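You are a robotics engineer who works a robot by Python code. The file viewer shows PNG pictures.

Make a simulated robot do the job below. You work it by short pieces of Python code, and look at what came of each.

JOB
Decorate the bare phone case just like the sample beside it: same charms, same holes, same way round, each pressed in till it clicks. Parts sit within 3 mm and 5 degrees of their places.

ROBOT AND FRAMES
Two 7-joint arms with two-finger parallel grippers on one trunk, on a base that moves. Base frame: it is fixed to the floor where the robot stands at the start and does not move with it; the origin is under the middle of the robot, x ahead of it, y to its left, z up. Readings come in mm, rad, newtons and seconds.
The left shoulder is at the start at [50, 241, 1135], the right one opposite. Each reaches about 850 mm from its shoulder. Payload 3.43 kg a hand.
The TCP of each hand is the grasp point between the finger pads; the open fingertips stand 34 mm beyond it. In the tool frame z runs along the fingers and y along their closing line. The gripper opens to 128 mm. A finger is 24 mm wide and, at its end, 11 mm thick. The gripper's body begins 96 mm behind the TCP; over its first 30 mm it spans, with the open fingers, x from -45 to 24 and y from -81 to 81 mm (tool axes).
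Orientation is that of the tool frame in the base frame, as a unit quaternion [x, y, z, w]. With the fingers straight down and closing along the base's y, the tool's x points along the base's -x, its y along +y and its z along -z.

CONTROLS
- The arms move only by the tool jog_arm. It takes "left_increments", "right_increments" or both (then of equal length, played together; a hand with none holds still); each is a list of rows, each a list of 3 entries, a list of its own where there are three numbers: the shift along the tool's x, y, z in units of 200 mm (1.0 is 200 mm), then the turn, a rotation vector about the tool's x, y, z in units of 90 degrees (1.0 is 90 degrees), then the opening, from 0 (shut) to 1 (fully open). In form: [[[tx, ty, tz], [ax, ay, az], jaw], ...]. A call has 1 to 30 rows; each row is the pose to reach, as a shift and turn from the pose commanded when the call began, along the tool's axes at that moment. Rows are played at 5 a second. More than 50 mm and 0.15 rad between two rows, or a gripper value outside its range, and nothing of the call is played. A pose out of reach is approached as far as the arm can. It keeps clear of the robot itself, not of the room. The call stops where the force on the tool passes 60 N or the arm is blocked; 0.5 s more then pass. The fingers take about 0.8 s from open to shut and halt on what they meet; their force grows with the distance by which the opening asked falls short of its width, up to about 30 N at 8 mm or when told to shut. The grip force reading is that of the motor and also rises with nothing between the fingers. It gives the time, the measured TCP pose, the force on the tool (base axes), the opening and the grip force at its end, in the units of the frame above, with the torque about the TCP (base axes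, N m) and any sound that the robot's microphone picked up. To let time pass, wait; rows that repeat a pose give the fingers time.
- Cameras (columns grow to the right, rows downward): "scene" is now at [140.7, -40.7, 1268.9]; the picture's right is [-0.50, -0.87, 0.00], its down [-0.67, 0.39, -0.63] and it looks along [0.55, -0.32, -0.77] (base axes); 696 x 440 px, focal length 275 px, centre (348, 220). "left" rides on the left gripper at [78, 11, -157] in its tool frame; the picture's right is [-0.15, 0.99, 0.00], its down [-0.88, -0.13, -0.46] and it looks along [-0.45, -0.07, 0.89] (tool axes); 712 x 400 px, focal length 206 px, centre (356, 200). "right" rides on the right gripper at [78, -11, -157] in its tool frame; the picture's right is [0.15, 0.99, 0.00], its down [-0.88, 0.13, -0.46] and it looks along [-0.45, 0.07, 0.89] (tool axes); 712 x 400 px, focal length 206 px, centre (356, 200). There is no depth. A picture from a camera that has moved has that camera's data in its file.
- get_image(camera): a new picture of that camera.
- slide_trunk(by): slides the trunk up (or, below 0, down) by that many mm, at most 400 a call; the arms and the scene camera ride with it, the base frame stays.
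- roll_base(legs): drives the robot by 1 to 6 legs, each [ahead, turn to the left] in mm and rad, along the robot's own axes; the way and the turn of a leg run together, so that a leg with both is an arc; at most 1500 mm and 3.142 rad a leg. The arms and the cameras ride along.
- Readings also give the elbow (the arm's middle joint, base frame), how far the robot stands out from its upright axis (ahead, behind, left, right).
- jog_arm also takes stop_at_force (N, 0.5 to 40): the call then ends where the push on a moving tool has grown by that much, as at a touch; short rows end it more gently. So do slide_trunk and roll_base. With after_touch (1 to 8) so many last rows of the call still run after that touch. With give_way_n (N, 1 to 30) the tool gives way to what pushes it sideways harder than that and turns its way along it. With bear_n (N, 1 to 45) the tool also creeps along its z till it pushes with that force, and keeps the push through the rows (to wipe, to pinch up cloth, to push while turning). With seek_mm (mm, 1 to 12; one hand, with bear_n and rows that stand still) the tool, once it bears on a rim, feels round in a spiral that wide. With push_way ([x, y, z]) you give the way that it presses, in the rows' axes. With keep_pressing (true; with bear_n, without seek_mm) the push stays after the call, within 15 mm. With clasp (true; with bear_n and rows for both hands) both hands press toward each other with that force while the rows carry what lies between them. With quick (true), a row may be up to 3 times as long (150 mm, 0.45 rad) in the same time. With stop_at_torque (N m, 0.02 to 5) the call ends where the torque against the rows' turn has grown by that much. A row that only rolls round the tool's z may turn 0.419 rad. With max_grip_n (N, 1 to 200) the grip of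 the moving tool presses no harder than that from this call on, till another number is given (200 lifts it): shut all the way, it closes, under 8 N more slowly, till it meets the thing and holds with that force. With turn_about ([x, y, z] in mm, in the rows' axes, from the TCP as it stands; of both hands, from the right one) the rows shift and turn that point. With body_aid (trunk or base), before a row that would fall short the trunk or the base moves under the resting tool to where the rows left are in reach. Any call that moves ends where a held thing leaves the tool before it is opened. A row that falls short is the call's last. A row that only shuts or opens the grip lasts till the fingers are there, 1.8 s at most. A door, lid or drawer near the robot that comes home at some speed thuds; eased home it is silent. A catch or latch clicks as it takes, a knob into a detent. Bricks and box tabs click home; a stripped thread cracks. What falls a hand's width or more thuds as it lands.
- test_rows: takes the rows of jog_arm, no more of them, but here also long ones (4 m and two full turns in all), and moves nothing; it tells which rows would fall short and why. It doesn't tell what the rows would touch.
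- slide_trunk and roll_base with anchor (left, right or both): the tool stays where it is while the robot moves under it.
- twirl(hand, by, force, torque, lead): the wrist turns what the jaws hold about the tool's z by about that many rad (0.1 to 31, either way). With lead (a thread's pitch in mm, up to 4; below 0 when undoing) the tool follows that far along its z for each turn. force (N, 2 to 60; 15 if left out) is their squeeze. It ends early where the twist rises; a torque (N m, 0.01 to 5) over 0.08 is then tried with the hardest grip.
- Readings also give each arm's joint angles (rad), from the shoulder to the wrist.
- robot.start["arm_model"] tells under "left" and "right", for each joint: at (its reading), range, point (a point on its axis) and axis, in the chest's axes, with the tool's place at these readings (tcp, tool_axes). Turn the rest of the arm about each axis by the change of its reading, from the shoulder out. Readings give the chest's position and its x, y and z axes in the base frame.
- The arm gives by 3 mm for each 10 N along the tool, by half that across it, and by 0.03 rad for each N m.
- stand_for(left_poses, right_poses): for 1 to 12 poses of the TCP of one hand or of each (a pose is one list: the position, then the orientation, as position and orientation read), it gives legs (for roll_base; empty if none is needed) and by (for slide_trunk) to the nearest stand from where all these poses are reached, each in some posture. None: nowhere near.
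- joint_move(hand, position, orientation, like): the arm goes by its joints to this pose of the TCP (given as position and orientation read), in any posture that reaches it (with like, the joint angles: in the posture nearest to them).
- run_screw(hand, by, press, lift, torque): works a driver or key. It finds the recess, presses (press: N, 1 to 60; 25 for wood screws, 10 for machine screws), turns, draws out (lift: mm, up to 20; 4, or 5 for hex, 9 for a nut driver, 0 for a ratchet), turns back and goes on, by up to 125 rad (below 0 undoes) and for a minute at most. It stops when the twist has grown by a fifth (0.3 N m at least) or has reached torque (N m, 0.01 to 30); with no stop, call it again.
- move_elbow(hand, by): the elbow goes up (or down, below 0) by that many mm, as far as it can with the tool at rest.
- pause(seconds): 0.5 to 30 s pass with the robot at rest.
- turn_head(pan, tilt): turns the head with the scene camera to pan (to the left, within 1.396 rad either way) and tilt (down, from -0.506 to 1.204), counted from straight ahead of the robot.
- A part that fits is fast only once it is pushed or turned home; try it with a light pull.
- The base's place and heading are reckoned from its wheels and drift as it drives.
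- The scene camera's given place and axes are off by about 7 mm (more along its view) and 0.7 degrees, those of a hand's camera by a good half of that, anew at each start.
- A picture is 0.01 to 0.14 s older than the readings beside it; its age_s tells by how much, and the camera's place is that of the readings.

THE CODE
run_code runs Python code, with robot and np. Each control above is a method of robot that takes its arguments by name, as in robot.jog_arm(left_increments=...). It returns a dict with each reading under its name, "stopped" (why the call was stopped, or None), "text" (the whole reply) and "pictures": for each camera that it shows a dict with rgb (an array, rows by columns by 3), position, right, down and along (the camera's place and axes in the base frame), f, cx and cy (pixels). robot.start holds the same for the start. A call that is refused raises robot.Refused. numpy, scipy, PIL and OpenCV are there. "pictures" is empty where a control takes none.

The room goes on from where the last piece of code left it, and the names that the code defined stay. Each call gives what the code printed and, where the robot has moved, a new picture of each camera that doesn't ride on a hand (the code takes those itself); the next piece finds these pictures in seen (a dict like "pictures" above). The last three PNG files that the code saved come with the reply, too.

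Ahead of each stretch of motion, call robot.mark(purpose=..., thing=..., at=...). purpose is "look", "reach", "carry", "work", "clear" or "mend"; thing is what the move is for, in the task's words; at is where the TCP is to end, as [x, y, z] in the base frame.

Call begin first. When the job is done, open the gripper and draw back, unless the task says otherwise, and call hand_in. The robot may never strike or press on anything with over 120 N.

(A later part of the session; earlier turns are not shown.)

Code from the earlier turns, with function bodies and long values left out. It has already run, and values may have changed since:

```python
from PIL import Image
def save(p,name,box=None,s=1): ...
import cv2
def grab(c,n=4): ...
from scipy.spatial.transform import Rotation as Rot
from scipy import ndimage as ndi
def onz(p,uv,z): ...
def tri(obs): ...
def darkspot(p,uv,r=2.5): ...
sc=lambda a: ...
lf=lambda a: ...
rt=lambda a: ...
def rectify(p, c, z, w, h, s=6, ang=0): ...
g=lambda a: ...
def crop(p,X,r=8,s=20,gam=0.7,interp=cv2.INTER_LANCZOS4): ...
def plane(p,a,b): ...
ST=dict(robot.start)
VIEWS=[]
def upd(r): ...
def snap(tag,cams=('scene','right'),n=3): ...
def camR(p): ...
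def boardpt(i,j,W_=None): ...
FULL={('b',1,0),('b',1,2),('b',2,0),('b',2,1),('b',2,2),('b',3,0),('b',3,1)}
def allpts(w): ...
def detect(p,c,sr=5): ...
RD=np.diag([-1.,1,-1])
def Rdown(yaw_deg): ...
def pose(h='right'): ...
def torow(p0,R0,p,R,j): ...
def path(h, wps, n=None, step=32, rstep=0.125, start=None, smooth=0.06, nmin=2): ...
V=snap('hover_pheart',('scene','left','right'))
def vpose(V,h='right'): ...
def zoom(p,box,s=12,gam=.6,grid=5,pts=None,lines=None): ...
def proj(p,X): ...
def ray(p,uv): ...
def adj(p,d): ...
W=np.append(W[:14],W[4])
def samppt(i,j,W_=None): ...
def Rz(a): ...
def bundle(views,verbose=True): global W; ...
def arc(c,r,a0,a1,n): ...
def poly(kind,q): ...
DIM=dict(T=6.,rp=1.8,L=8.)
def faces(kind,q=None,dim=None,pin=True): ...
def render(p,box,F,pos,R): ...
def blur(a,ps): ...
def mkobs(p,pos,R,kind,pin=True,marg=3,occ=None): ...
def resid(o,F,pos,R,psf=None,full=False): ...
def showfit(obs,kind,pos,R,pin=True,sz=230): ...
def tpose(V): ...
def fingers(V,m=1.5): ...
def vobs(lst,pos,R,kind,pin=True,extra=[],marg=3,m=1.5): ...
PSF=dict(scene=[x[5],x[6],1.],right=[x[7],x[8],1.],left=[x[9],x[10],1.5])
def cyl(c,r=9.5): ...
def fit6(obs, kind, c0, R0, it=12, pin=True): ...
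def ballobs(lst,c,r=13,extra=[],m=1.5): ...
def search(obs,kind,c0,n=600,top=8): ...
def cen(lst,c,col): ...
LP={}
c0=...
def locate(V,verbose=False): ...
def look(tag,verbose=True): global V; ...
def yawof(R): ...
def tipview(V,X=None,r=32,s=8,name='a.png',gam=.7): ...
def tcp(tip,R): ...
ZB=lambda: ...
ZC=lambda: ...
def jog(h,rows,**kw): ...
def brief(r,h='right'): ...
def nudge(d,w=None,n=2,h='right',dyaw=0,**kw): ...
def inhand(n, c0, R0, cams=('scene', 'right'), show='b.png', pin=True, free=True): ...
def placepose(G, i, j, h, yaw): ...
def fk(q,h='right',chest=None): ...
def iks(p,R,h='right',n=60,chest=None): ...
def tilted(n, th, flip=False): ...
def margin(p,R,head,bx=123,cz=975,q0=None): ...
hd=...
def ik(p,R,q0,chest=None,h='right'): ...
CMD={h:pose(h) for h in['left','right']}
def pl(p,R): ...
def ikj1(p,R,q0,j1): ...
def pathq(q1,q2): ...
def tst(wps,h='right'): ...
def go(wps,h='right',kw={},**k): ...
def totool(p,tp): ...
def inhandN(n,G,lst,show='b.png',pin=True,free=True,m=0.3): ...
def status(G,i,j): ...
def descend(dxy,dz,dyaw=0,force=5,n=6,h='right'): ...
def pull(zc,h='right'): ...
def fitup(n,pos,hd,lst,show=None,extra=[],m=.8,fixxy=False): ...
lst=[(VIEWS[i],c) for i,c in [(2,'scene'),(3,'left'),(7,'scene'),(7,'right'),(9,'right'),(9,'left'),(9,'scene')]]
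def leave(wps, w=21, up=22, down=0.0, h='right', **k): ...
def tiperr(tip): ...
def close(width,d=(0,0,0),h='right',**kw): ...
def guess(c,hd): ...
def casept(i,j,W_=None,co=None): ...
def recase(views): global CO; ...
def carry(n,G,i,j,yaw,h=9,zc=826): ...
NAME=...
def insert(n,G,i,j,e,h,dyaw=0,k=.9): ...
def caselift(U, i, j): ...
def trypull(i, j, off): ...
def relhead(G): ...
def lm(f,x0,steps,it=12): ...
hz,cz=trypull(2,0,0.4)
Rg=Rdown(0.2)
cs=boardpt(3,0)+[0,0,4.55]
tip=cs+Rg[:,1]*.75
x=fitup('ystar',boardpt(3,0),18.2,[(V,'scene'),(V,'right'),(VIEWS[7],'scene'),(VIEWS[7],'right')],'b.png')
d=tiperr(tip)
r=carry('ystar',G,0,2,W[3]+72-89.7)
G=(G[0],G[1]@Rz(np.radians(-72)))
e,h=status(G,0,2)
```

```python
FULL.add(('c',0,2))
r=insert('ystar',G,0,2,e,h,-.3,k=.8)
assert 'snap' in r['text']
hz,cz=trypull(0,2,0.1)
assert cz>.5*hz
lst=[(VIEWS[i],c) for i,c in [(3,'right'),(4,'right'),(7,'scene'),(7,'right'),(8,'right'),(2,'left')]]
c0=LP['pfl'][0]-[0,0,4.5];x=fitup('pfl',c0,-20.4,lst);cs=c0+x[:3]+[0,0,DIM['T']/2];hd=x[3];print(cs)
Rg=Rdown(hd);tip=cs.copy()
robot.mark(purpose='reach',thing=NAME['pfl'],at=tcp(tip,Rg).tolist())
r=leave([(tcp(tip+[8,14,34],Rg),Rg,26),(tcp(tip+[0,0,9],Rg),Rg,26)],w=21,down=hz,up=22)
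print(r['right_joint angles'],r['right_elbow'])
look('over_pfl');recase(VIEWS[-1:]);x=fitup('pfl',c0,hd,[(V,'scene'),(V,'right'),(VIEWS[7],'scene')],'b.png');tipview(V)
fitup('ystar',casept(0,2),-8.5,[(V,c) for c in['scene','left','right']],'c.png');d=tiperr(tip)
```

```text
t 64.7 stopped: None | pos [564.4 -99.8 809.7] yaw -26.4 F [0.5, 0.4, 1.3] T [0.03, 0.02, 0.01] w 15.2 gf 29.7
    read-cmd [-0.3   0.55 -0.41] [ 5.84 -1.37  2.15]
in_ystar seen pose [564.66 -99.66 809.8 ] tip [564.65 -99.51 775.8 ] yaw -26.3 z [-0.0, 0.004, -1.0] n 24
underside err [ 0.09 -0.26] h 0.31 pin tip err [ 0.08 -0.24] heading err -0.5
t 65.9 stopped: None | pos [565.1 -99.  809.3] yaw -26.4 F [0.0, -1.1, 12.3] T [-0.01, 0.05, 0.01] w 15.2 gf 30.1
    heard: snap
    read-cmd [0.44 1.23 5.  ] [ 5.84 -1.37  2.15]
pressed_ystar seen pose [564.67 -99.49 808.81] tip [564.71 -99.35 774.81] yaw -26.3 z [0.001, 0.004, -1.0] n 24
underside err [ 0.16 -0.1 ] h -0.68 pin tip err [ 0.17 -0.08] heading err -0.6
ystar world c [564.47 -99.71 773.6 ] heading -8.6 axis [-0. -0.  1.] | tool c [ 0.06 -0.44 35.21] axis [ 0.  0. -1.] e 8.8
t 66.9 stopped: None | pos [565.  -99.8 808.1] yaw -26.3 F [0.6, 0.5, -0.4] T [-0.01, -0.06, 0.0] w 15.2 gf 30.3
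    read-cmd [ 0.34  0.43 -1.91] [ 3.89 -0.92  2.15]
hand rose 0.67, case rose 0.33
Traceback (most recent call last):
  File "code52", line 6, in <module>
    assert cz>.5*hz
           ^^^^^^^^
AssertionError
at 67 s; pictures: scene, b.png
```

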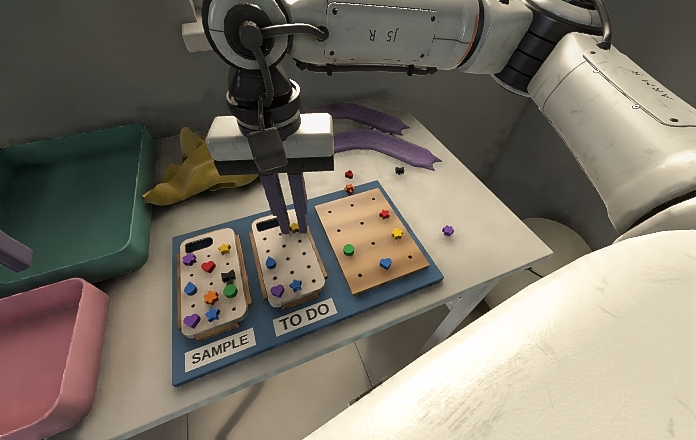

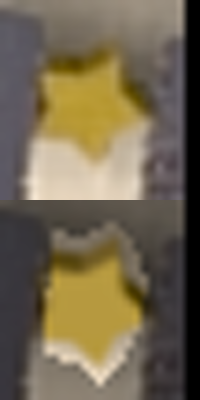

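```python
lst=[(VIEWS[i],c) for i,c in [(3,'right'),(4,'right'),(7,'scene'),(7,'right'),(8,'right'),(2,'left')]]
c0=LP['pfl'][0]-[0,0,4.5];x=fitup('pfl',c0,-20.4,lst);cs=c0+x[:3]+[0,0,DIM['T']/2];hd=x[3];print(cs)
Rg=Rdown(hd);tip=cs.copy()
robot.mark(purpose='reach',thing=NAME['pfl'],at=tcp(tip,Rg).tolist())
r=leave([(tcp(tip+[8,14,34],Rg),Rg,26),(tcp(tip+[0,0,9],Rg),Rg,26)],w=21,down=hz,up=22)
print(r['right_joint angles'],r['right_elbow'])
look('over_pfl');recase(VIEWS[-1:]);x=fitup('pfl',c0,hd,[(V,'scene'),(V,'right'),(VIEWS[7],'scene')],'b.png');tipview(V)
fitup('ystar',casept(0,2),-8.5,[(V,c) for c in['scene','left']],'c.png');fitup('ystar',samppt(0,2),-8.5,[(V,c) for c in['scene','left']]);d=tiperr(tip)
```

```text
pfl offset [0.08 0.03 0.62] heading -20.6 (err -12.1) e 10.4 6
[ 447.52 -312.28  759.22]
t 70.6 stopped: None | pos [ 448.4 -314.   799.9] yaw -20.3 F [0.7, 0.6, 0.0] T [0.01, -0.03, -0.04] w 24.3 gf 0.2
    read-cmd [ 0.88 -1.72 -2.32] [-1.61  2.33  5.03]
[1.578, 1.436, -1.321, 2.395, -1.379, 1.745, -1.813] [269.0, -545.4, 979.8]
over_pfl seen pose [ 448.65 -313.04  800.7 ] tip [ 448.48 -313.1   766.7 ] yaw -20.3 z [-0.005, -0.002, -1.0] n 20
case offset [-0.32 -0.23  0.08]
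pfl offset [ 0.23 -0.17  0.35] heading -20.6 (err -12.1) e 10.4 3
ystar offset [ 0.02 -0.07  0.62] heading -8.7 (err -0.3) e 10.5 2
ystar offset [0.25 0.09 0.31] heading -7.7 (err 0.7) e 9.8 2
to go [-1.01  0.76 -7.34] tool [1.19 0.39 7.34]
at 71 s; pictures: scene, b.png, a.png, c.png
```

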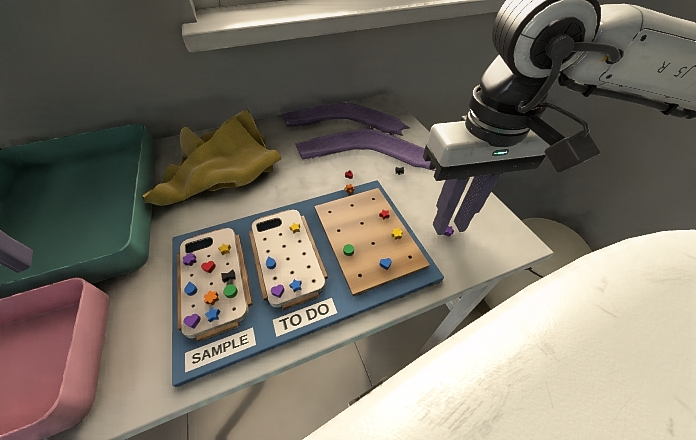

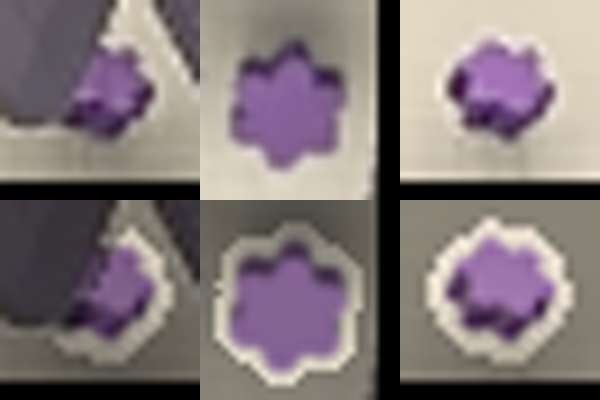

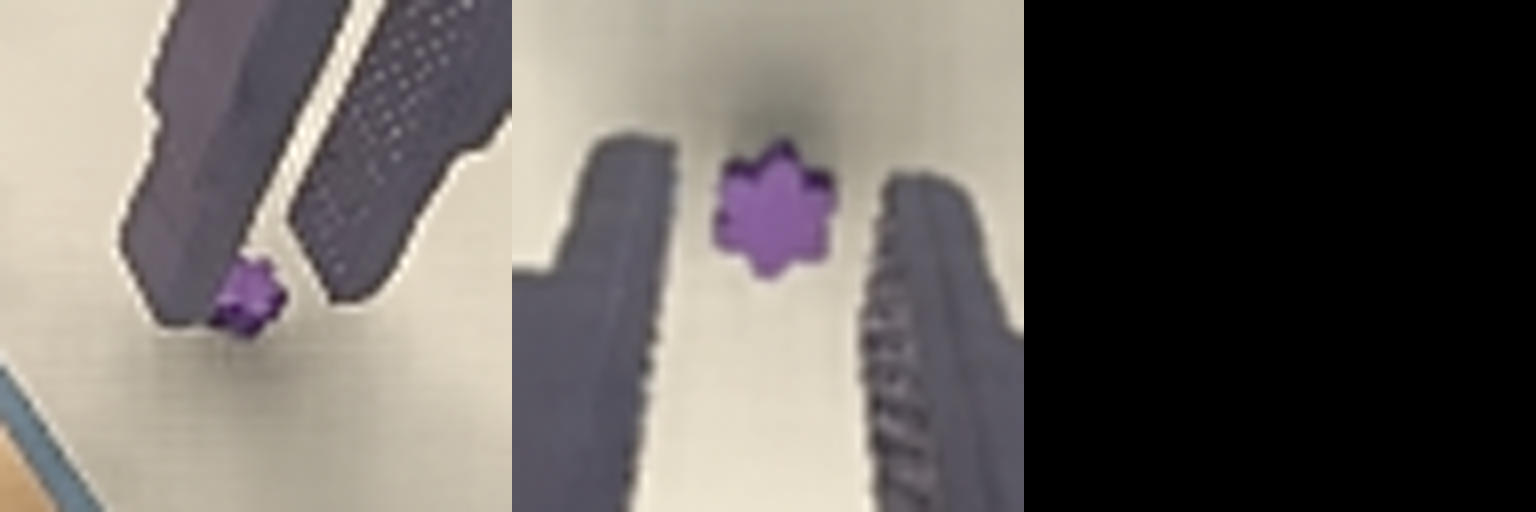

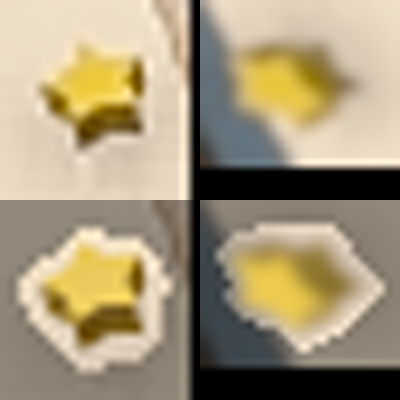

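```python
r=nudge([d[0]*.5,d[1]*.5,d[2]],w=21,n=3)
look('at_pfl');d=tiperr(tip)
assert np.abs(d).max()<1.6
r=close(15.4,d*.6)
look('grip_pfl');G=guess(cs,hd);print(G[0]);G=inhandN('pfl',G,[(V,c) for c in['scene','right']],free=False,show='c.png')
assert 14<r['right_gripper_width']<16.5
r=carry('pfl',G,0,0,W[3],zc=828);print(r['right_joint angles'])
look('over_hole');G=inhandN('pfl',G,[(V,'right'),(V,'scene'),(VIEWS[-2],'right'),(VIEWS[-2],'scene')],free=False);e,h=status(G,0,0);tipview(V)
```

```text
t 71.6 stopped: None | pos [ 448.5 -311.8  793.7] yaw -20.3 F [0.0, 0.7, 0.2] T [0.06, 0.01, -0.04] w 21.4 gf 0.0
    read-cmd [ 1.48  0.1  -1.18] [-1.61  2.33  5.03]
at_pfl seen pose [ 447.87 -311.42  793.63] tip [ 447.71 -311.46  759.63] yaw -20.3 z [-0.005, -0.001, -1.0] n 18
to go [-0.18 -0.82 -0.41] tool [-0.12 -0.84  0.41]
t 73.0 stopped: None | pos [ 447.1 -312.2  792.4] yaw -20.3 F [0.6, -0.1, 1.1] T [-0.02, -0.01, 0.03] w 14.7 gf 26.7
    right_mean force: [-0.18, -0.1, -0.12]
    read-cmd [ 0.19  0.2  -2.24] [-1.61  2.33  5.03]
grip_pfl seen pose [ 447.37 -312.11  793.65] tip [ 447.2  -312.16  759.65] yaw -20.3 z [-0.005, -0.001, -1.0] n 19
[-0.35 -0.   34.43]
pfl world c [ 447.52 -312.16  758.75] heading -21.0 axis [0.01 0.   1.  ] | tool c [-0.31  0.11 34.9 ] axis [ 0.  0. -1.] e 10.0
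t 76.3 stopped: None | pos [569.1 -52.4 818.6] yaw -8.4 F [-0.9, 0.7, -0.8] T [-0.04, -0.03, -0.02] w 14.7 gf 26.6
    read-cmd [-1.46 -0.12 -0.57] [0.15 2.   1.7 ]
[1.679, 0.391, -1.442, 1.773, -1.436, 1.717, -1.597]
over_hole seen pose [568.66 -52.56 819.09] tip [568.53 -52.59 785.09] yaw -8.4 z [-0.004, -0.001, -1.0] n 23
pfl world c [568.62 -52.51 784.8 ] heading -9.0 axis [0. 0. 1.] | tool c [-0.08  0.1  34.29] axis [ 0.  0. -1.] e 12.5
underside err [-2.28 -0.29] h 9.53 pin tip err [-2.3 -0.3] heading err -0.5
at 76 s; pictures: scene, c.png, b.png, a.png
```

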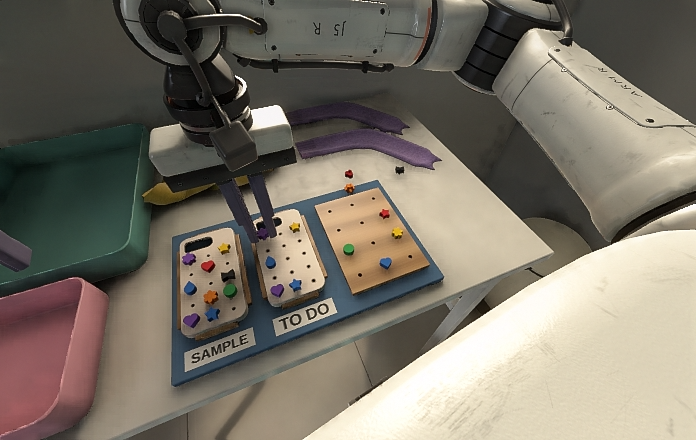

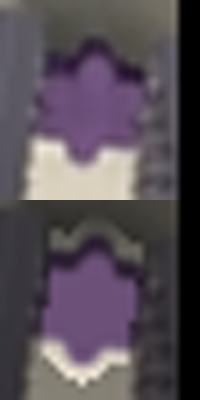

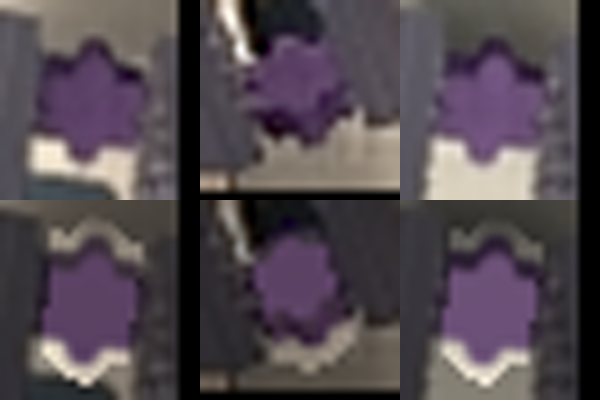

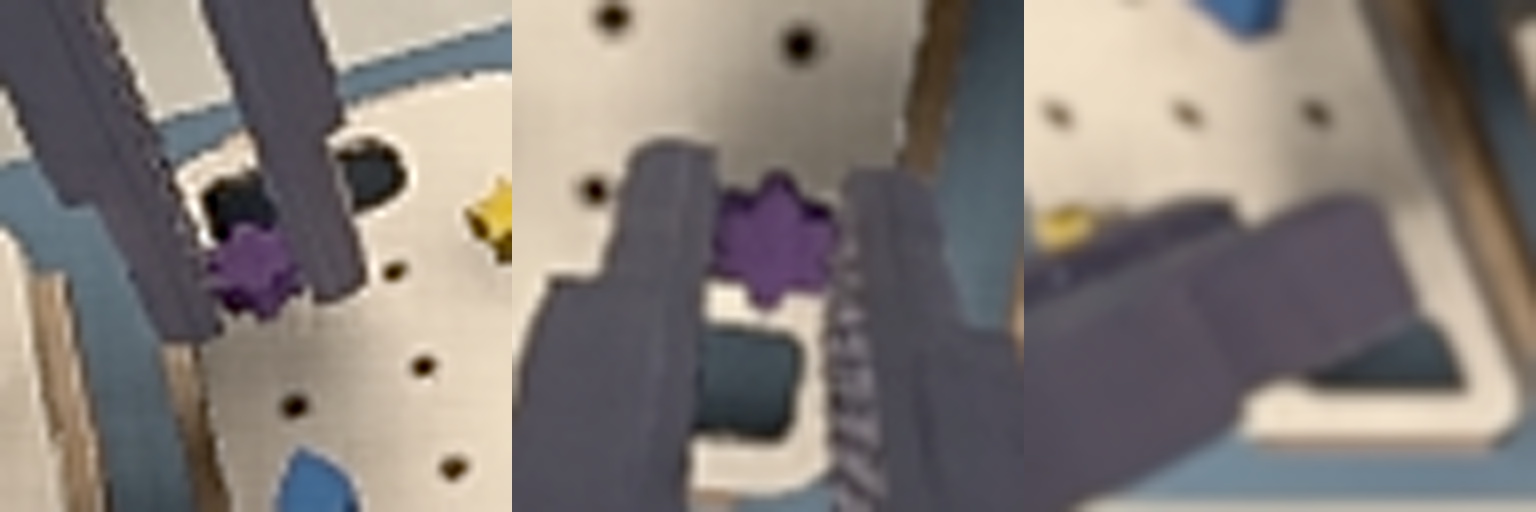

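```python
FULL.add(('c',0,0))
r=insert('pfl',G,0,0,e,h,0.1,k=.85)
assert 'snap' in r['text']
hz,cz=trypull(0,0,0.3)
tipview(V)
print([(i,U['tag']) for i,U in enumerate(VIEWS)])
```

```text
t 77.7 stopped: stopped in row 4 (right hand): the force on the tool changed by as much as was asked; the commanded pose now lies on the row's line, as far along as the tool got | pos [570.8 -51.3 814. ] yaw -8.5 F [-1.1, 0.1, -1.0] T [0.07, -0.01, 0.01] w 14.7 gf 26.6
    stopped in row 4 (right hand): the force on the tool changed by as much as was asked; the commanded pose now lies on the row's line, as far along as the tool got
    read-cmd [0. 0. 0.] [0. 0. 0.]
in_pfl seen pose [571.2  -51.77 814.88] tip [571.1  -51.83 780.88] yaw -8.5 z [-0.003, -0.002, -1.0] n 10
underside err [0.3  0.47] h 5.32 pin tip err [0.28 0.46] heading err -0.6
NOT IN
Traceback (most recent call last):
  File "code55", line 4, in <module>
    assert 'snap' in r['text']
           ^^^^^^^^^^^^^^^^^^^
AssertionError
at 78 s; pictures: scene
```

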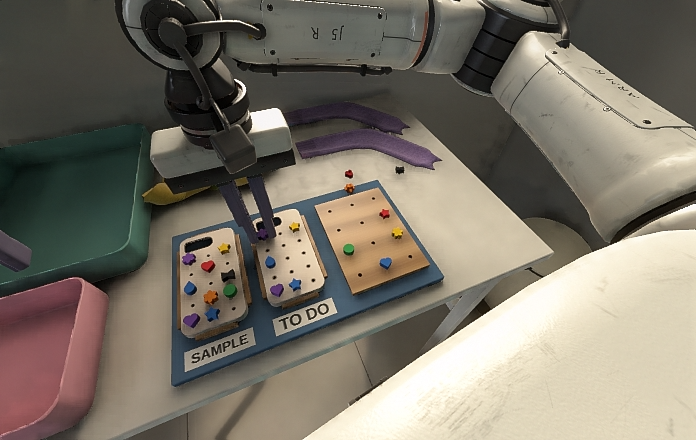

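```python
print(caselift(V,0,0))
for c in['scene','right','left']: V['det_'+c]=detect(V['c_'+c],c,3)
recase([V])
G1=inhandN('pfl',G,[(V,'right'),(V,'scene')],show='c.png');G=inhandN('pfl',G,[(V,'right'),(V,'scene')],free=False);e,h=status(G,0,0);tipview(V)
```

```text
[ 0.73  0.15 -0.12 -0.73 -0.51 -2.03]
case offset [ 0.35  0.05 -0.04]
pfl world c [570.92 -51.87 780.67] heading -10.2 axis [0.11 0.07 0.99] | tool c [ 0.19 -0.08 34.17] axis [-0.1   0.09 -0.99] e 12.7
pfl world c [570.58 -51.73 781.72] heading -8.1 axis [0. 0. 1.] | tool c [ 0.56  0.01 33.12] axis [ 0.  0. -1.] e 12.8
underside err [-1.03  0.31] h 6.45 pin tip err [-1.04  0.3 ] heading err 0.4
at 78 s; pictures: c.png, b.png, a.png
```

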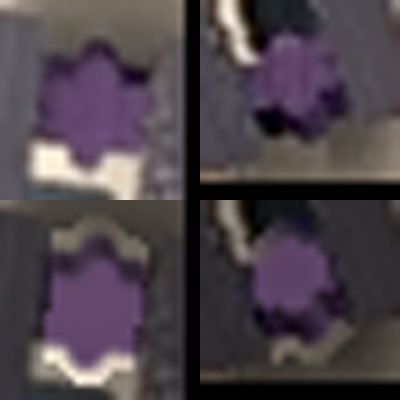

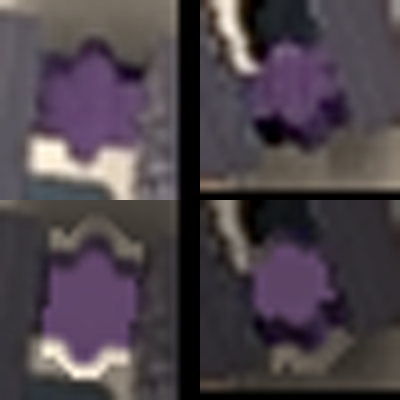

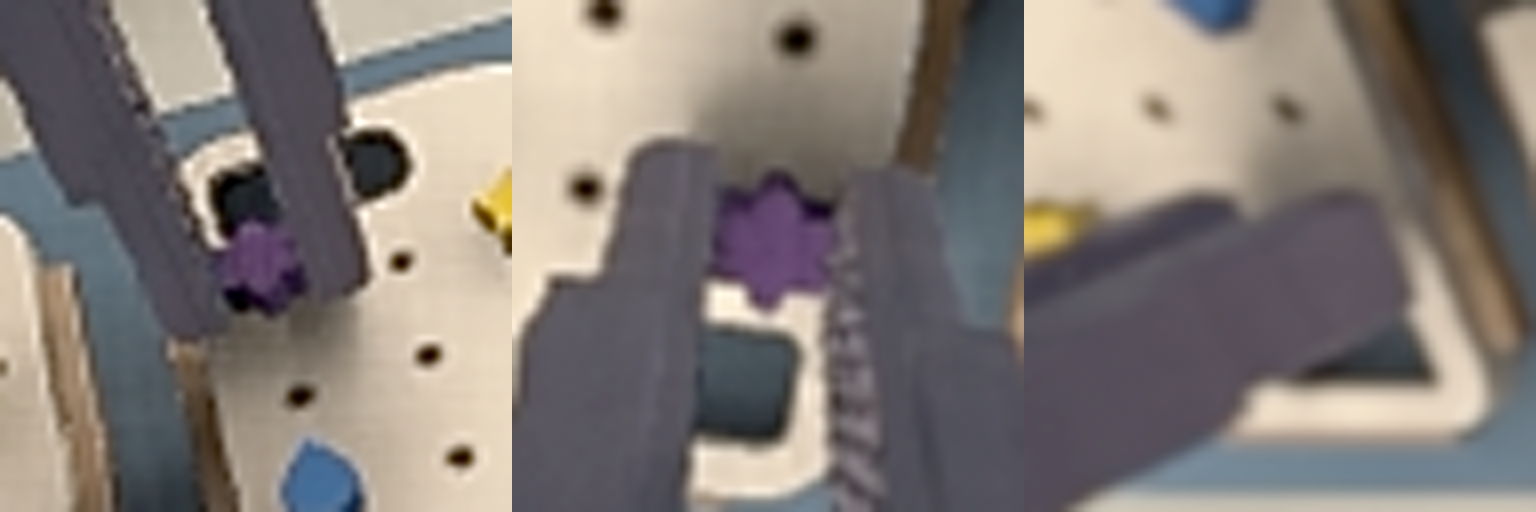

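```python
G=(np.array([0.05,0.05,34.1]),RD@Rz(np.radians(-.2)));e,h=status(G,0,0)
r=insert('pfl',G,0,0,e,h,0.1,k=1)
if 'snap' in r['text']: hz,cz=trypull(0,0,-0.6)
tipview(V)
print([(i,U['tag']) for i,U in enumerate(VIEWS)])
```

```text
underside err [-0.52  0.27] h 5.47 pin tip err [-0.54  0.26] heading err -0.2
t 78.7 stopped: None | pos [570.9 -51.9 812.1] yaw -8.5 F [0.0, -0.7, 1.6] T [-0.02, 0.02, -0.01] w 14.7 gf 26.8
    read-cmd [-0.44 -0.34  2.37] [-0.   -0.   -1.75]
in_pfl seen pose [571.6  -51.85 810.99] tip [571.53 -51.92 776.99] yaw -8.5 z [-0.002, -0.002, -1.0] n 21
underside err [-0.11  0.17] h 1.61 pin tip err [-0.12  0.16] heading err -0.2
t 80.0 stopped: None | pos [572.3 -53.3 808.8] yaw -8.4 F [-2.3, -0.4, 15.7] T [-0.06, 0.09, 0.0] w 14.7 gf 26.8
    heard: snap
    read-cmd [ 0.9  -1.66  6.18] [0.   0.   0.25]
pressed_pfl seen pose [571.14 -52.1  810.15] tip [571.09 -52.1  776.15] yaw -8.4 z [-0.002, -0.0, -1.0] n 22
underside err [-0.55 -0.  ] h 0.77 pin tip err [-0.56 -0.  ] heading err -0.1
pfl world c [571.31 -52.11 775.46] heading -8.5 axis [0. 0. 1.] | tool c [-0.23  0.02 34.69] axis [ 0.  0. -1.] e 10.1
t 80.8 stopped: None | pos [572.4 -53.5 809.3] yaw -8.4 F [-2.6, 0.9, -0.9] T [0.09, 0.07, 0.02] w 14.7 gf 26.9
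    read-cmd [ 1.   -1.86 -1.35] [0.15 2.   0.25]
hand rose 0.09, case rose 0.44
[(0, 'start'), (1, 'rolled'), (2, 'lowered'), (3, 'hover_pheart'), (4, 'at_pheart'), (5, 'grip_pheart'), (6, 'over_pheart'), (7, 'switched'), (8, 'via'), (9, 'elbow_down'), (10, 'over_pheart'), (11, 'in_pheart'), (12, 'pressed_pheart'), (13, 'pressed_pheart'), (14, 'pull_pheart'), (15, 'open_pheart'), (16, 'regrip'), (17, 'pressed_pheart'), (18, 'pull_pheart'), (19, 'over_bstar'), (20, 'at_bstar'), (21, 'grip_bstar'), (22, 'over_hole'), (23, 'in_bstar'), (24, 'pressed_bstar'), (25, 'pull'), (26, 'over_drop'), (27, 'at_drop'), (28, 'grip_drop'), (29, 'over_hole'), (30, 'in_drop'), (31, 'pressed_drop'), (32, 'pull'), (33, 'over_ystar'), (34, 'at_ystar'), (35, 'grip_ystar'), (36, 'over_hole'), (37, 'in_ystar'), (38, 'pressed_ystar'), (39, 'pull'), (40, 'over_pfl'), (41, 'at_pfl'), (42, 'grip_pfl'), (43, 'over_hole'), (44, 'in_pfl'), (45, 'in_pfl'), (46, 'pressed_pfl'), (47, 'pull')]
at 81 s; pictures: scene, b.png, a.png
```

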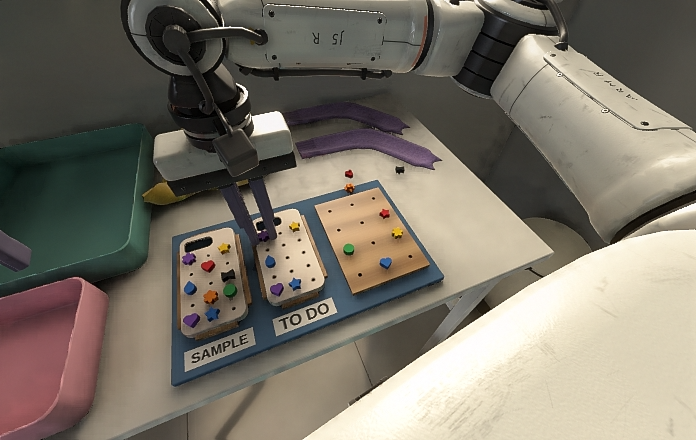

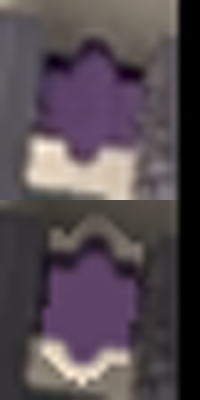

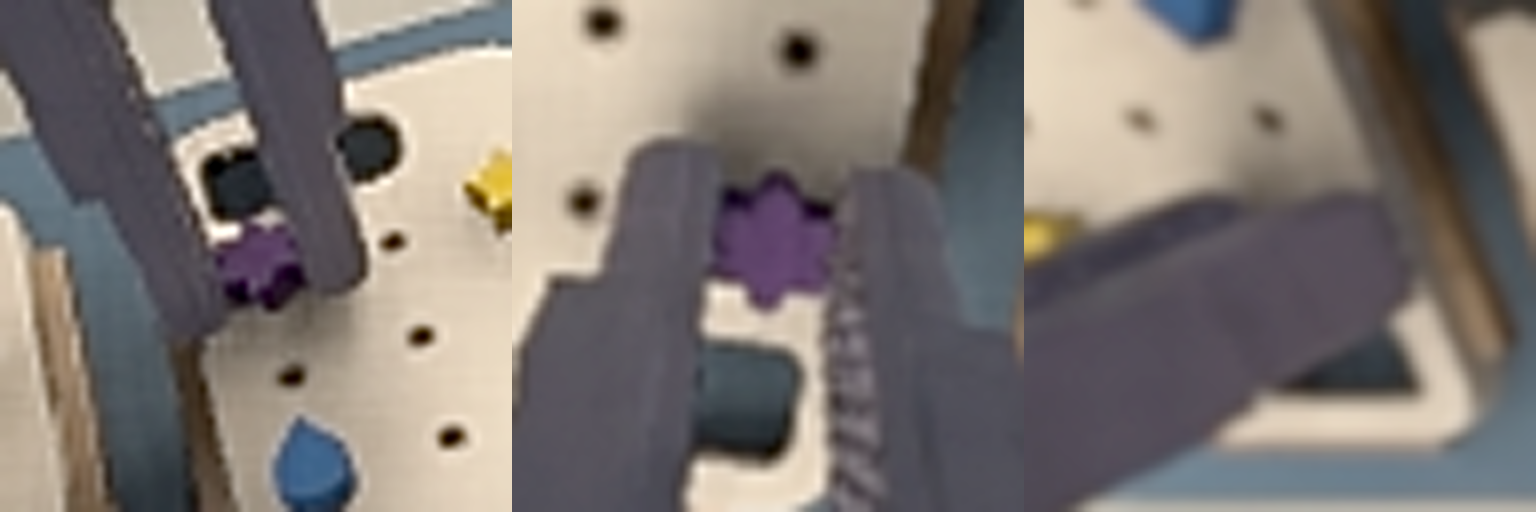

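```python
lst=[(VIEWS[i],c) for i,c in [(19,'right'),(20,'right'),(21,'right'),(9,'right'),(7,'scene'),(2,'left'),(9,'left')]]
def fit8(obs,kind,c0,R0):
    def un(x): return c0+x[:3],Rot.from_rotvec(x[3:6]).as_matrix()@R0
    def f(x):
        c,R=un(x);F=faces(kind,dim=dict(DIM,L=x[6],rp=x[7]));return np.concatenate([resid(o,F,c-R[:,2]*DIM['T']/2,R) for o in obs])
    x,e=lm(f,[0]*6+[6,1.8],[.2]*3+[.035]*3+[.3,.15],15);return (*un(x),x[6:],e)
obs=ballobs(lst,np.array([650,-248,755.]),14)
rs=sorted([fit6(obs,'heart',np.array([650,-248,753.5]),Rz(a)@RD,8) for a in np.arange(0,6.28,.5)],key=lambda a:a[2])
c,R,x,e=fit8(obs,'heart',*rs[0][:2]);print('heart',c,R[:,2],R[:,0],np.degrees(np.arctan2(R[1,0],R[0,0])),x,e);LP['rheart']=(c,R)
im1=showfit(obs,'heart',c-R[:,2]*DIM['T']/2,R,sz=200)
U=VIEWS[19]
mc=tri([(U['c_right'],(150+369/4,20+794/4)),(VIEWS[9]['c_right'],(300+307/4,80+349/4)),(VIEWS[2]['c_left'],(100+312/4,60+585/4))]);print('mat corner',mc)
bc=tri([(U['c_right'],(150+298/4,20+717/4)),(VIEWS[9]['c_right'],(300+319/4,80+277/4)),(VIEWS[2]['c_left'],(100+299/4,60+539/4))]);print('board corner',bc)
ex=Rz(np.radians(W[3]))[:,0];ey=Rz(np.radians(W[3]))[:,1]
obs=ballobs(lst,LP['ofl'][0]-[2,0,0],13)
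def addmat(obs):
    for o in obs:
        x0,y0,x1,y1=o['box'];ch=[]
        for cc in(mc[0],bc[0]):
            mm=np.zeros(((y1-y0)*8,(x1-x0)*8),np.uint8);uv=proj(o['p'],np.array([cc,cc+ey*110,cc+ey*110-ex*50,cc-ex*50]))
            cv2.fillConvexPoly(mm,np.round((uv-[x0,y0])*8-.5).astype(np.int32),1);ch.append(mm.reshape(y1-y0,8,x1-x0,8).mean((1,3)))
        o['B']=np.concatenate([o['B'],blur(np.stack(ch,-1),PSF[o['p']['cam']])],-1)
    return obs
addmat(obs)
c,R,x,e=fit8(obs,'flower',*LP['ofl']);print('ofl',c,R[:,2],R[:,0],x,e,'to mat edge',(mc[0]-c)@ex,'to board',(bc[0]-c)@ex);LP['ofl']=(c,R)
Image.fromarray(showfit(obs,'flower',c-R[:,2]*DIM['T']/2,R,sz=200)).save('b.png');Image.fromarray(im1).save('a.png')
print('sill end',tri([(VIEWS[9]['c_right'],(300+1185/4,80+541/4)),(VIEWS[7]['c_scene'],(189,51)),(VIEWS[0]['c_scene'],(206,100))]))
Image.fromarray(rectify(VIEWS[1]['c_right'],(650,-200),750,500,400,2.5,np.radians(W[3]))).save('c.png')
```

```text
heart [ 649.67 -247.87  753.41] [ 0. -0. -1.] [-0.53  0.85 -0.  ] 121.85073054393173 [6.54 1.29] 7.467600059386668
mat corner (array([ 604.44, -282.63,  756.79]), [array([-0.22, -0.21]), array([-0.09,  0.01]), array([0.11, 0.22])])
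board corner (array([ 579.58, -266.29,  766.27]), [array([0.21, 0.12]), array([ 0.07, -0.01]), array([-0.12, -0.14])])
ofl [ 603.52 -220.76  766.37] [ 0.96 -0.29 -0.02] [-0.29 -0.96  0.01] [6.34 0.62] 11.985998662178481 to mat edge 10.029457870706947 to board -16.967967183619457
sill end (array([914.93, -69.18, 921.71]), [array([0.29, 0.21]), array([0.4 , 0.45]), array([-0.23, -0.07])])
at 81 s; pictures: b.png, a.png, c.png
```

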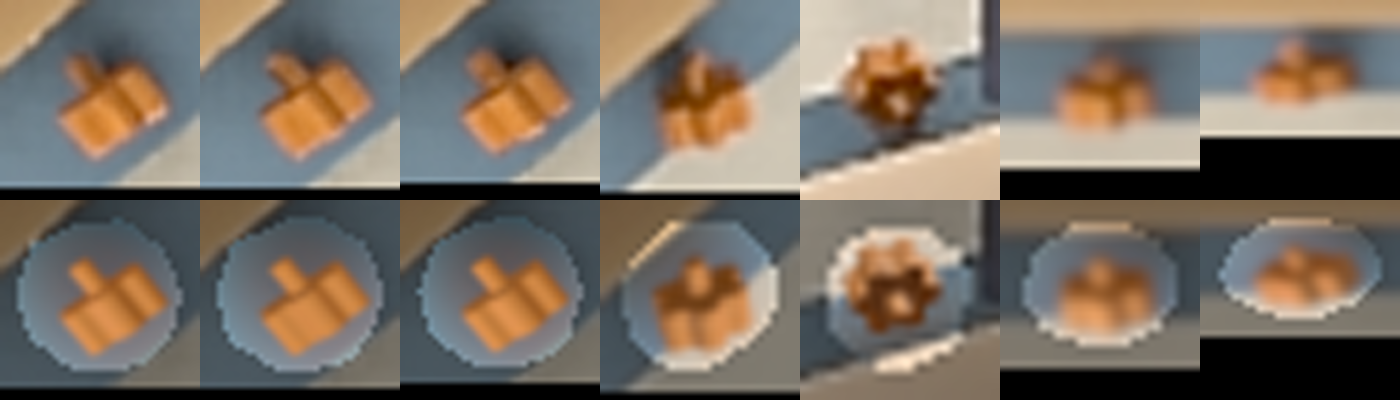

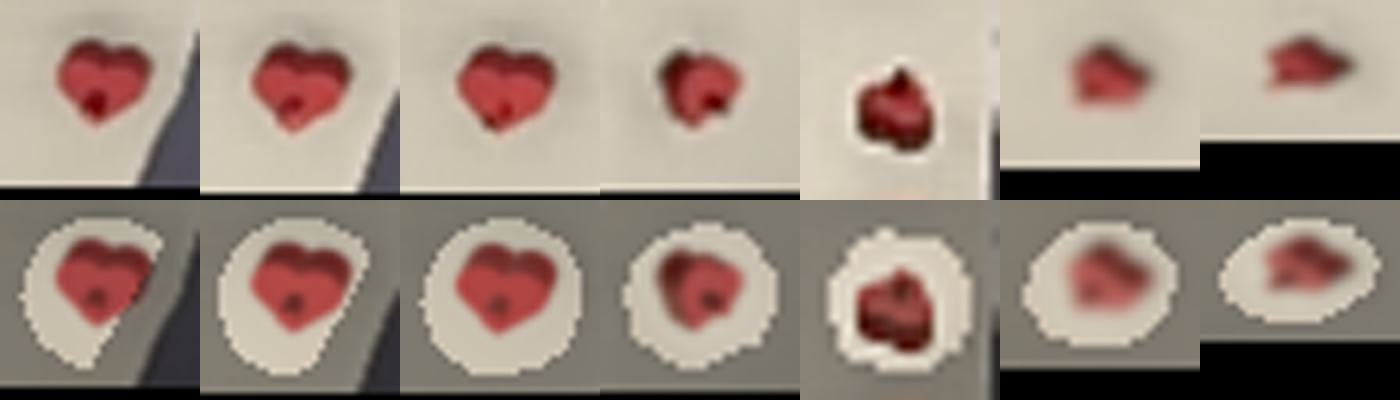

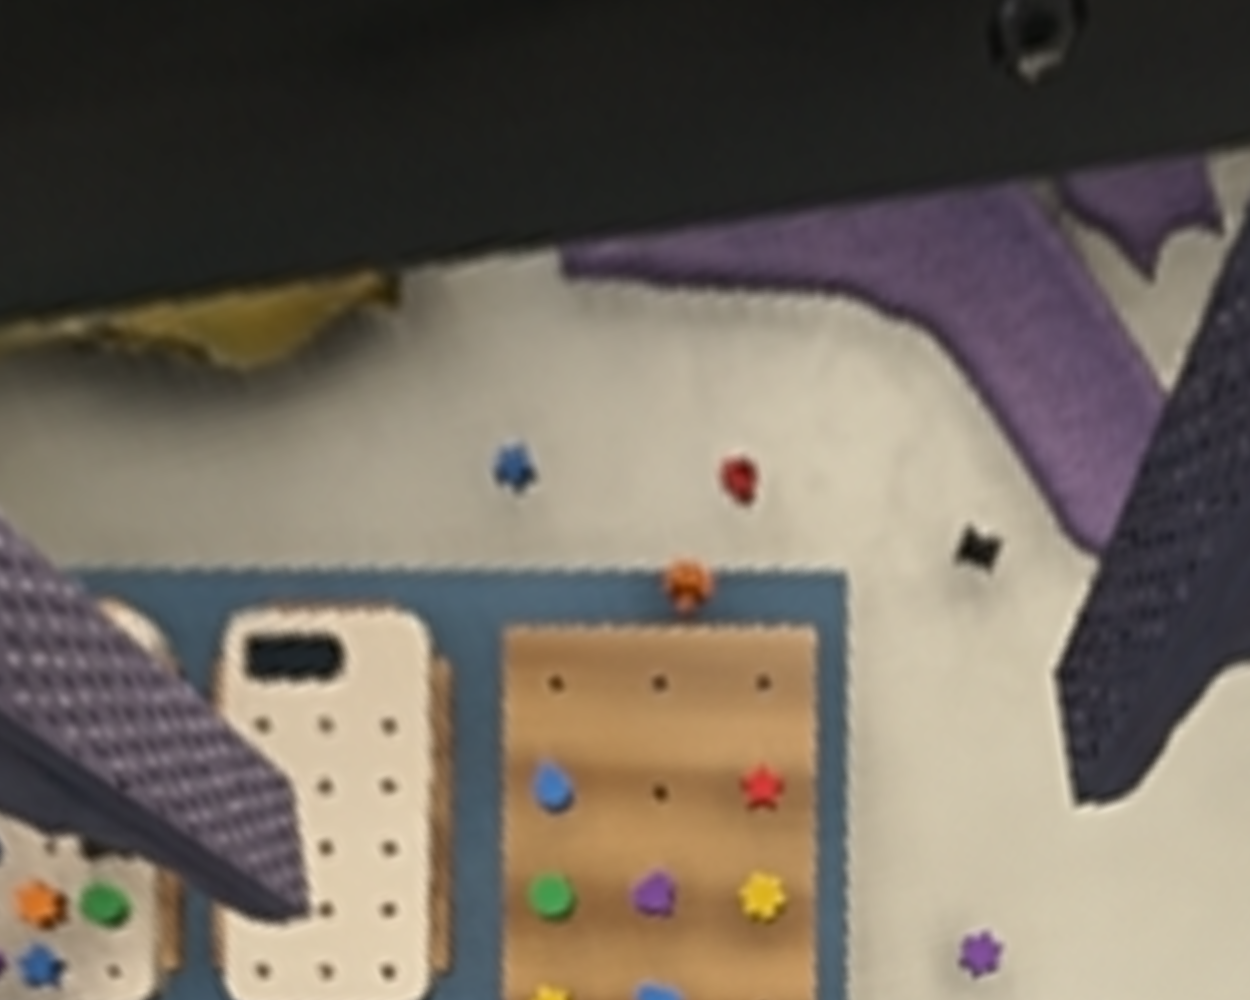

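```python
DIM['L']=6.;DIM['rp']=1.5
TH=17
co=LP['ofl'][0].copy();nf=np.array([np.cos(np.radians(-16.8)),np.sin(np.radians(-16.8)),0])
Rpk=tilted(nf,TH,True);print(Rpk)
def pickpose(co,nf,sA=-2.3,zA=-1.7):
    R=tilted(nf,TH,True);A=co+sA*nf+[0,0,zA];return A-R@np.array([-11.6,0,34.8]),R
ppk,Rpk=pickpose(co,nf)
Rc=np.stack([np.cross([0,0,1],nf),[0,0,1],nf],1);print(np.linalg.det(Rc))
Go=(Rpk.T@(co-ppk),Rpk.T@Rc);print('in tool',Go)
def putpose(G,c,hd):
    R=Rz(np.radians(hd))@G[1].T;return c-R@G[0],R
cpl=casept(3,1);cpl[2]=ZC()+4
for k in range(6):
    p_,R_t=putpose(Go,cpl,W[3]+60*k);print(k,p_,R_t[:,2],R_t[:,0])
    if R_t[0,2]<-.5 and R_t[1,2]>0: ppl,Rpl=p_,R_t;KK=k
p0,R0=CMD['right']
seq=[(p0+[0,0,25],R0),((590,-130,840),Rdown(-100)),(ppk-25*Rpk[:,2],Rpk),(ppk,Rpk),(ppk+[0,0,40],Rpk),(ppl+[0,0,35],Rpl),(ppl,Rpl)]
print(tst(seq))
q=np.array(ST['right_joint angles'])
for p_,R_t in seq: q=ik(np.array(p_,float),R_t,q);print(q,fk(q)[2][3],fk(q)[2][5])
# mat edge, measured at its top
for U,c in[(VIEWS[19],'right'),(VIEWS[7],'scene'),(VIEWS[2],'left')]:
    out=[]
    for t in(-30,30,45):
        s=np.linspace(2,18,81);X=co+s[:,None]*ex+t*ey;X[:,2]=759.1;uv=proj(U['c_'+c],X);g=ndi.map_coordinates(U[c]['f32'][...,0],[uv[:,1]-.5,uv[:,0]-.5],order=1)
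        out.append(s[np.argmax(g>(g[:10].mean()+g[-10:].mean())/2)])
    print(c,out)
```

```text
[[ 0.92 -0.29 -0.28]
 [-0.28 -0.96  0.08]
 [-0.29  0.   -0.96]]
0.9999999999999999
in tool (array([-9.9, -0. , 32.5]), array([[-0.  , -0.29,  0.96],
       [-1.  ,  0.  ,  0.  ],
       [-0.  , -0.96, -0.29]]))
0 [502.5  -37.47 794.24] [-0.14 -0.95 -0.29] [-0.04 -0.29  0.96]
1 [476.28 -47.81 794.24] [ 0.75 -0.59 -0.29] [ 0.23 -0.18  0.96]
2 [472.13 -75.69 794.24] [ 0.89  0.35 -0.29] [0.27 0.11 0.96]
3 [494.2  -93.23 794.24] [ 0.14  0.95 -0.29] [0.04 0.29 0.96]
4 [520.42 -82.88 794.24] [-0.75  0.59 -0.29] [-0.23  0.18  0.96]
5 [524.57 -55.   794.24] [-0.89 -0.35 -0.29] [-0.27 -0.11  0.96]
right hand would fall short: row 3, 4, 5, 6 (row 3: joint 7 at its end (1 is at the shoulder); short by 47.0 mm and 2.007 rad; another posture of the arm reaches the last pose; with body_aid the robot looks for a place from which the rows are in reach)
[ 2.03  0.37 -1.8   1.74 -1.16  1.45 -1.7 ] [ 474.02 -334.44 1100.41] [ 571.93  -51.61 1071.65]
[ 2.13  0.55 -1.95  1.79 -1.12  1.42 -0.29] [ 441.54 -388.85 1112.7 ] [ 590.1  -130.03 1076.  ]
[ 2.03  0.63 -2.09  1.39 -0.93  1.6   0.91] [ 443.94 -410.2  1080.6 ] [ 694.72 -248.39 1044.15]
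[ 1.97  0.66 -2.05  1.45 -0.98  1.57  0.95] [ 444.85 -417.66 1065.44] [ 687.72 -246.28 1020.24]
[ 2.07  0.64 -2.09  1.42 -0.9   1.62  0.93] [ 438.38 -411.62 1090.14] [ 687.72 -246.28 1060.24]
[ 1.59  0.62 -1.85  1.37 -0.26  1.64 -1.86] [ 470.01 -405.17  973.8 ] [ 697.16 -223.25  898.2 ]
[ 1.58  0.58 -1.95  1.34 -0.24  1.61 -1.97] [ 475.07 -396.61  968.24] [ 697.15 -223.25  863.2 ]
right [np.float64(10.6), np.float64(10.8), np.float64(11.200000000000001)]
scene [np.float64(2.0), np.float64(9.4), np.float64(9.600000000000001)]
left [np.float64(9.4), np.float64(9.4), np.float64(9.4)]
at 81 s; pictures: scene
```

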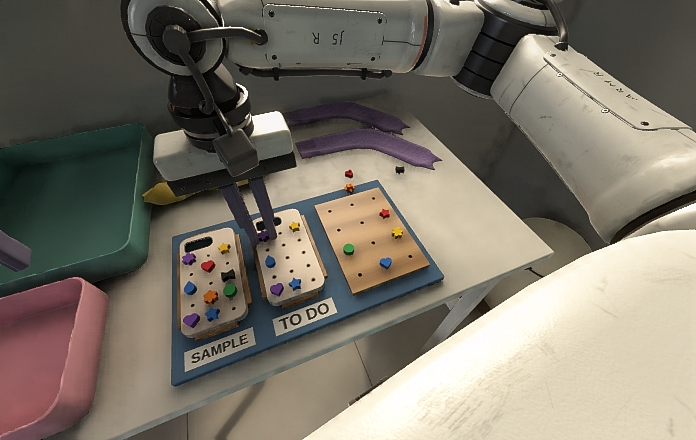

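```python
robot.mark(purpose='reach',thing=NAME['ofl'],at=ppk.tolist())
r=leave([((595,-140,842),Rdown(-100),26)],w=21,down=0.2,up=20,rstep=.135)
look('way_ofl');recase([V])
r=go([(ppk-35*Rpk[:,2],Rpk,26),(ppk-12*Rpk[:,2],Rpk,26)],rstep=.135);print(r['right_joint angles'])
look('over_ofl');tipview(V,co)
fitup('pfl',casept(0,0),-8.5,[(V,'scene'),(V,'left'),(VIEWS[-2],'right'),(V,'right')],'c.png')
obs=addmat(ballobs([(V,'right'),(V,'scene'),(VIEWS[-2],'right'),(VIEWS[19],'right'),(VIEWS[9],'right')],co-2*nf,13))
c,R,e=fit6(obs,'flower',*LP['ofl']);print(c,R[:,2],R[:,0],e);Image.fromarray(showfit(obs,'flower',c-R[:,2]*DIM['T']/2,R,sz=200)).save('b.png')
```

```text
t 85.0 stopped: None | pos [ 595.9 -138.5  843.4] yaw -99.8 F [-0.1, -0.2, -0.9] T [0.02, 0.02, -0.01] w 26.8 gf 0.1
    read-cmd [0.9 1.5 1.4] [ 1.29 -1.53  3.2 ]
way_ofl seen pose [ 597.15 -138.28  843.82] tip [ 597.3  -138.19  809.83] yaw -99.7 z [0.005, 0.003, -1.0] n 13
case offset [ 0.38 -0.2  -0.05]
t 88.4 stopped: None | pos [ 628.  -226.9  805.7] yaw 163.6 F [0.4, 0.1, -0.1] T [0.0, -0.01, 0.0] w 26.8 gf 0.0
    read-cmd [ 2.97  0.35 -0.33] [ 3.68 -1.17  6.56]
[1.742, 0.703, -1.651, 1.412, -1.19, 1.775, 1.026]
over_ofl seen pose [ 629.16 -227.05  806.12] tip [ 619.74 -224.01  773.59] yaw 163.4 z [-0.277, 0.089, -0.957] n 5
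pfl offset [-0.1   0.09  0.71] heading -8.1 (err 0.4) e 15.2 4
[ 603.31 -220.7   766.43] [ 0.96 -0.27 -0.02] [-0.27 -0.96  0.03] 12.855688378392543
at 88 s; pictures: scene, a.png, c.png, b.png
```

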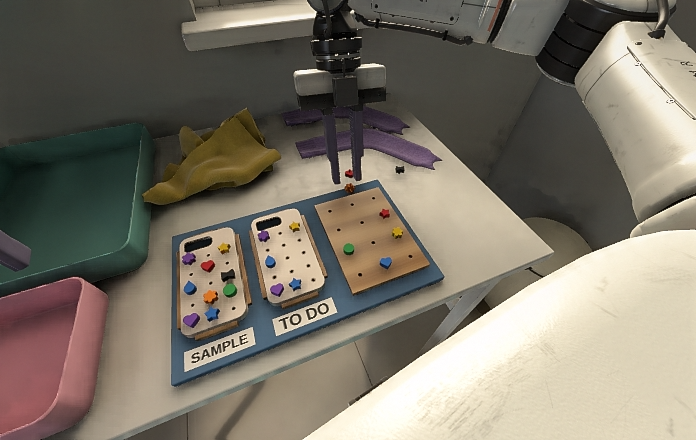

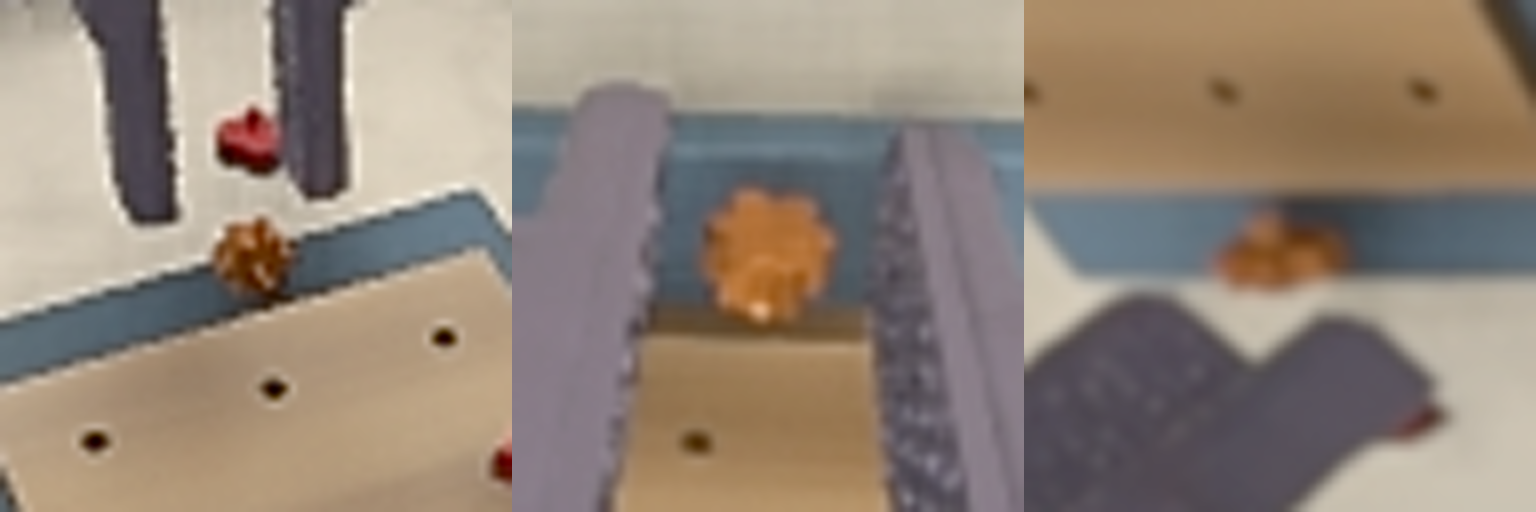

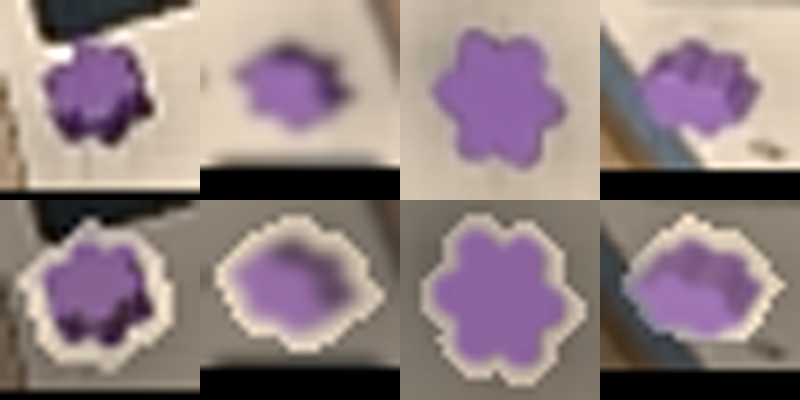

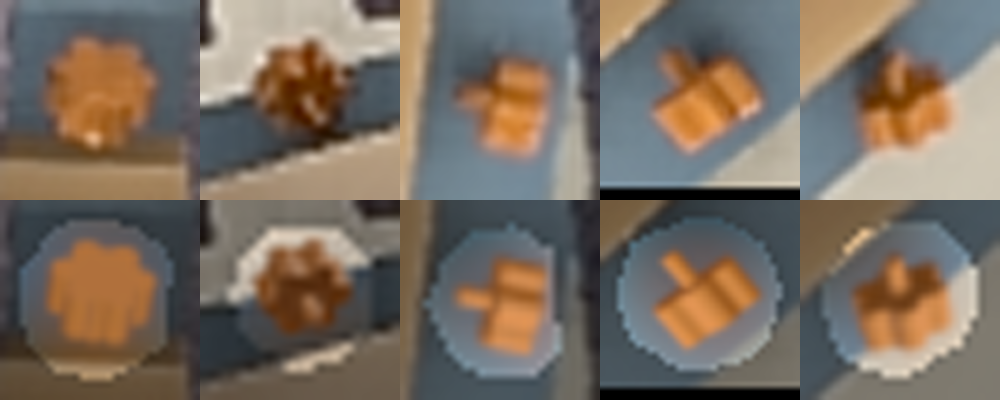

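```python
def padlines(tp,w,z1=34,hw=11.3):
    p,R=tp;return [p+np.array([[-hw,s*(w/2+.5),0],[-hw,s*(w/2+.5),z1],[hw,s*(w/2+.5),z1],[hw,s*(w/2+.5),0]])@R.T for s in(-1,1)]
def overlay(V,X,lines,r=26,s=10,name='a.png'):
    ims=[]
    for c in['scene','right','left']:
        p=V['c_'+c];u,v=np.round(proj(p,X)).astype(int);ims.append(zoom(p,(u-r,v-r,u+r,v+r),s,.7,0,lines=[proj(p,l) for l in lines]))
    Image.fromarray(np.hstack(ims)).save(name)
co=np.array([603.4,-220.73,766.45]);nf=Rz(np.radians(-16.3))[:,0];ppk,Rpk=pickpose(co,nf)
overlay(V,co+[8,0,6],padlines(V['tp'],26.8),name='b.png')
d=ppk-V['tp'][0];print(d)
p,R=CMD['right']
r=jog('right',[torow(p,R,p+d*[a,a,b],R,23/128) for a,b in[(.45,.25),(.7,.5),(.85,.75),(.95,.9)]],stop_at_force=4)
look('at_ofl');d=ppk-V['tp'][0];print(d)
overlay(V,co+[5,0,0],padlines(V['tp'],r['right_gripper_width']))
```

```text
[ -7.56   0.99 -11.48]
t 89.6 stopped: None | pos [ 619.7 -226.9  796.6] yaw 163.4 F [-0.2, 0.6, 0.2] T [0.01, -0.04, 0.0] w 22.6 gf 0.1
    read-cmd [ 1.85 -0.59  0.9 ] [ 5.34 -1.41  4.31]
at_ofl seen pose [ 620.5  -225.27  794.94] tip [ 611.03 -222.26  762.43] yaw 163.4 z [-0.279, 0.089, -0.956] n 3
[ 1.1  -0.78 -0.31]
at 90 s; pictures: scene, b.png, a.png
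```

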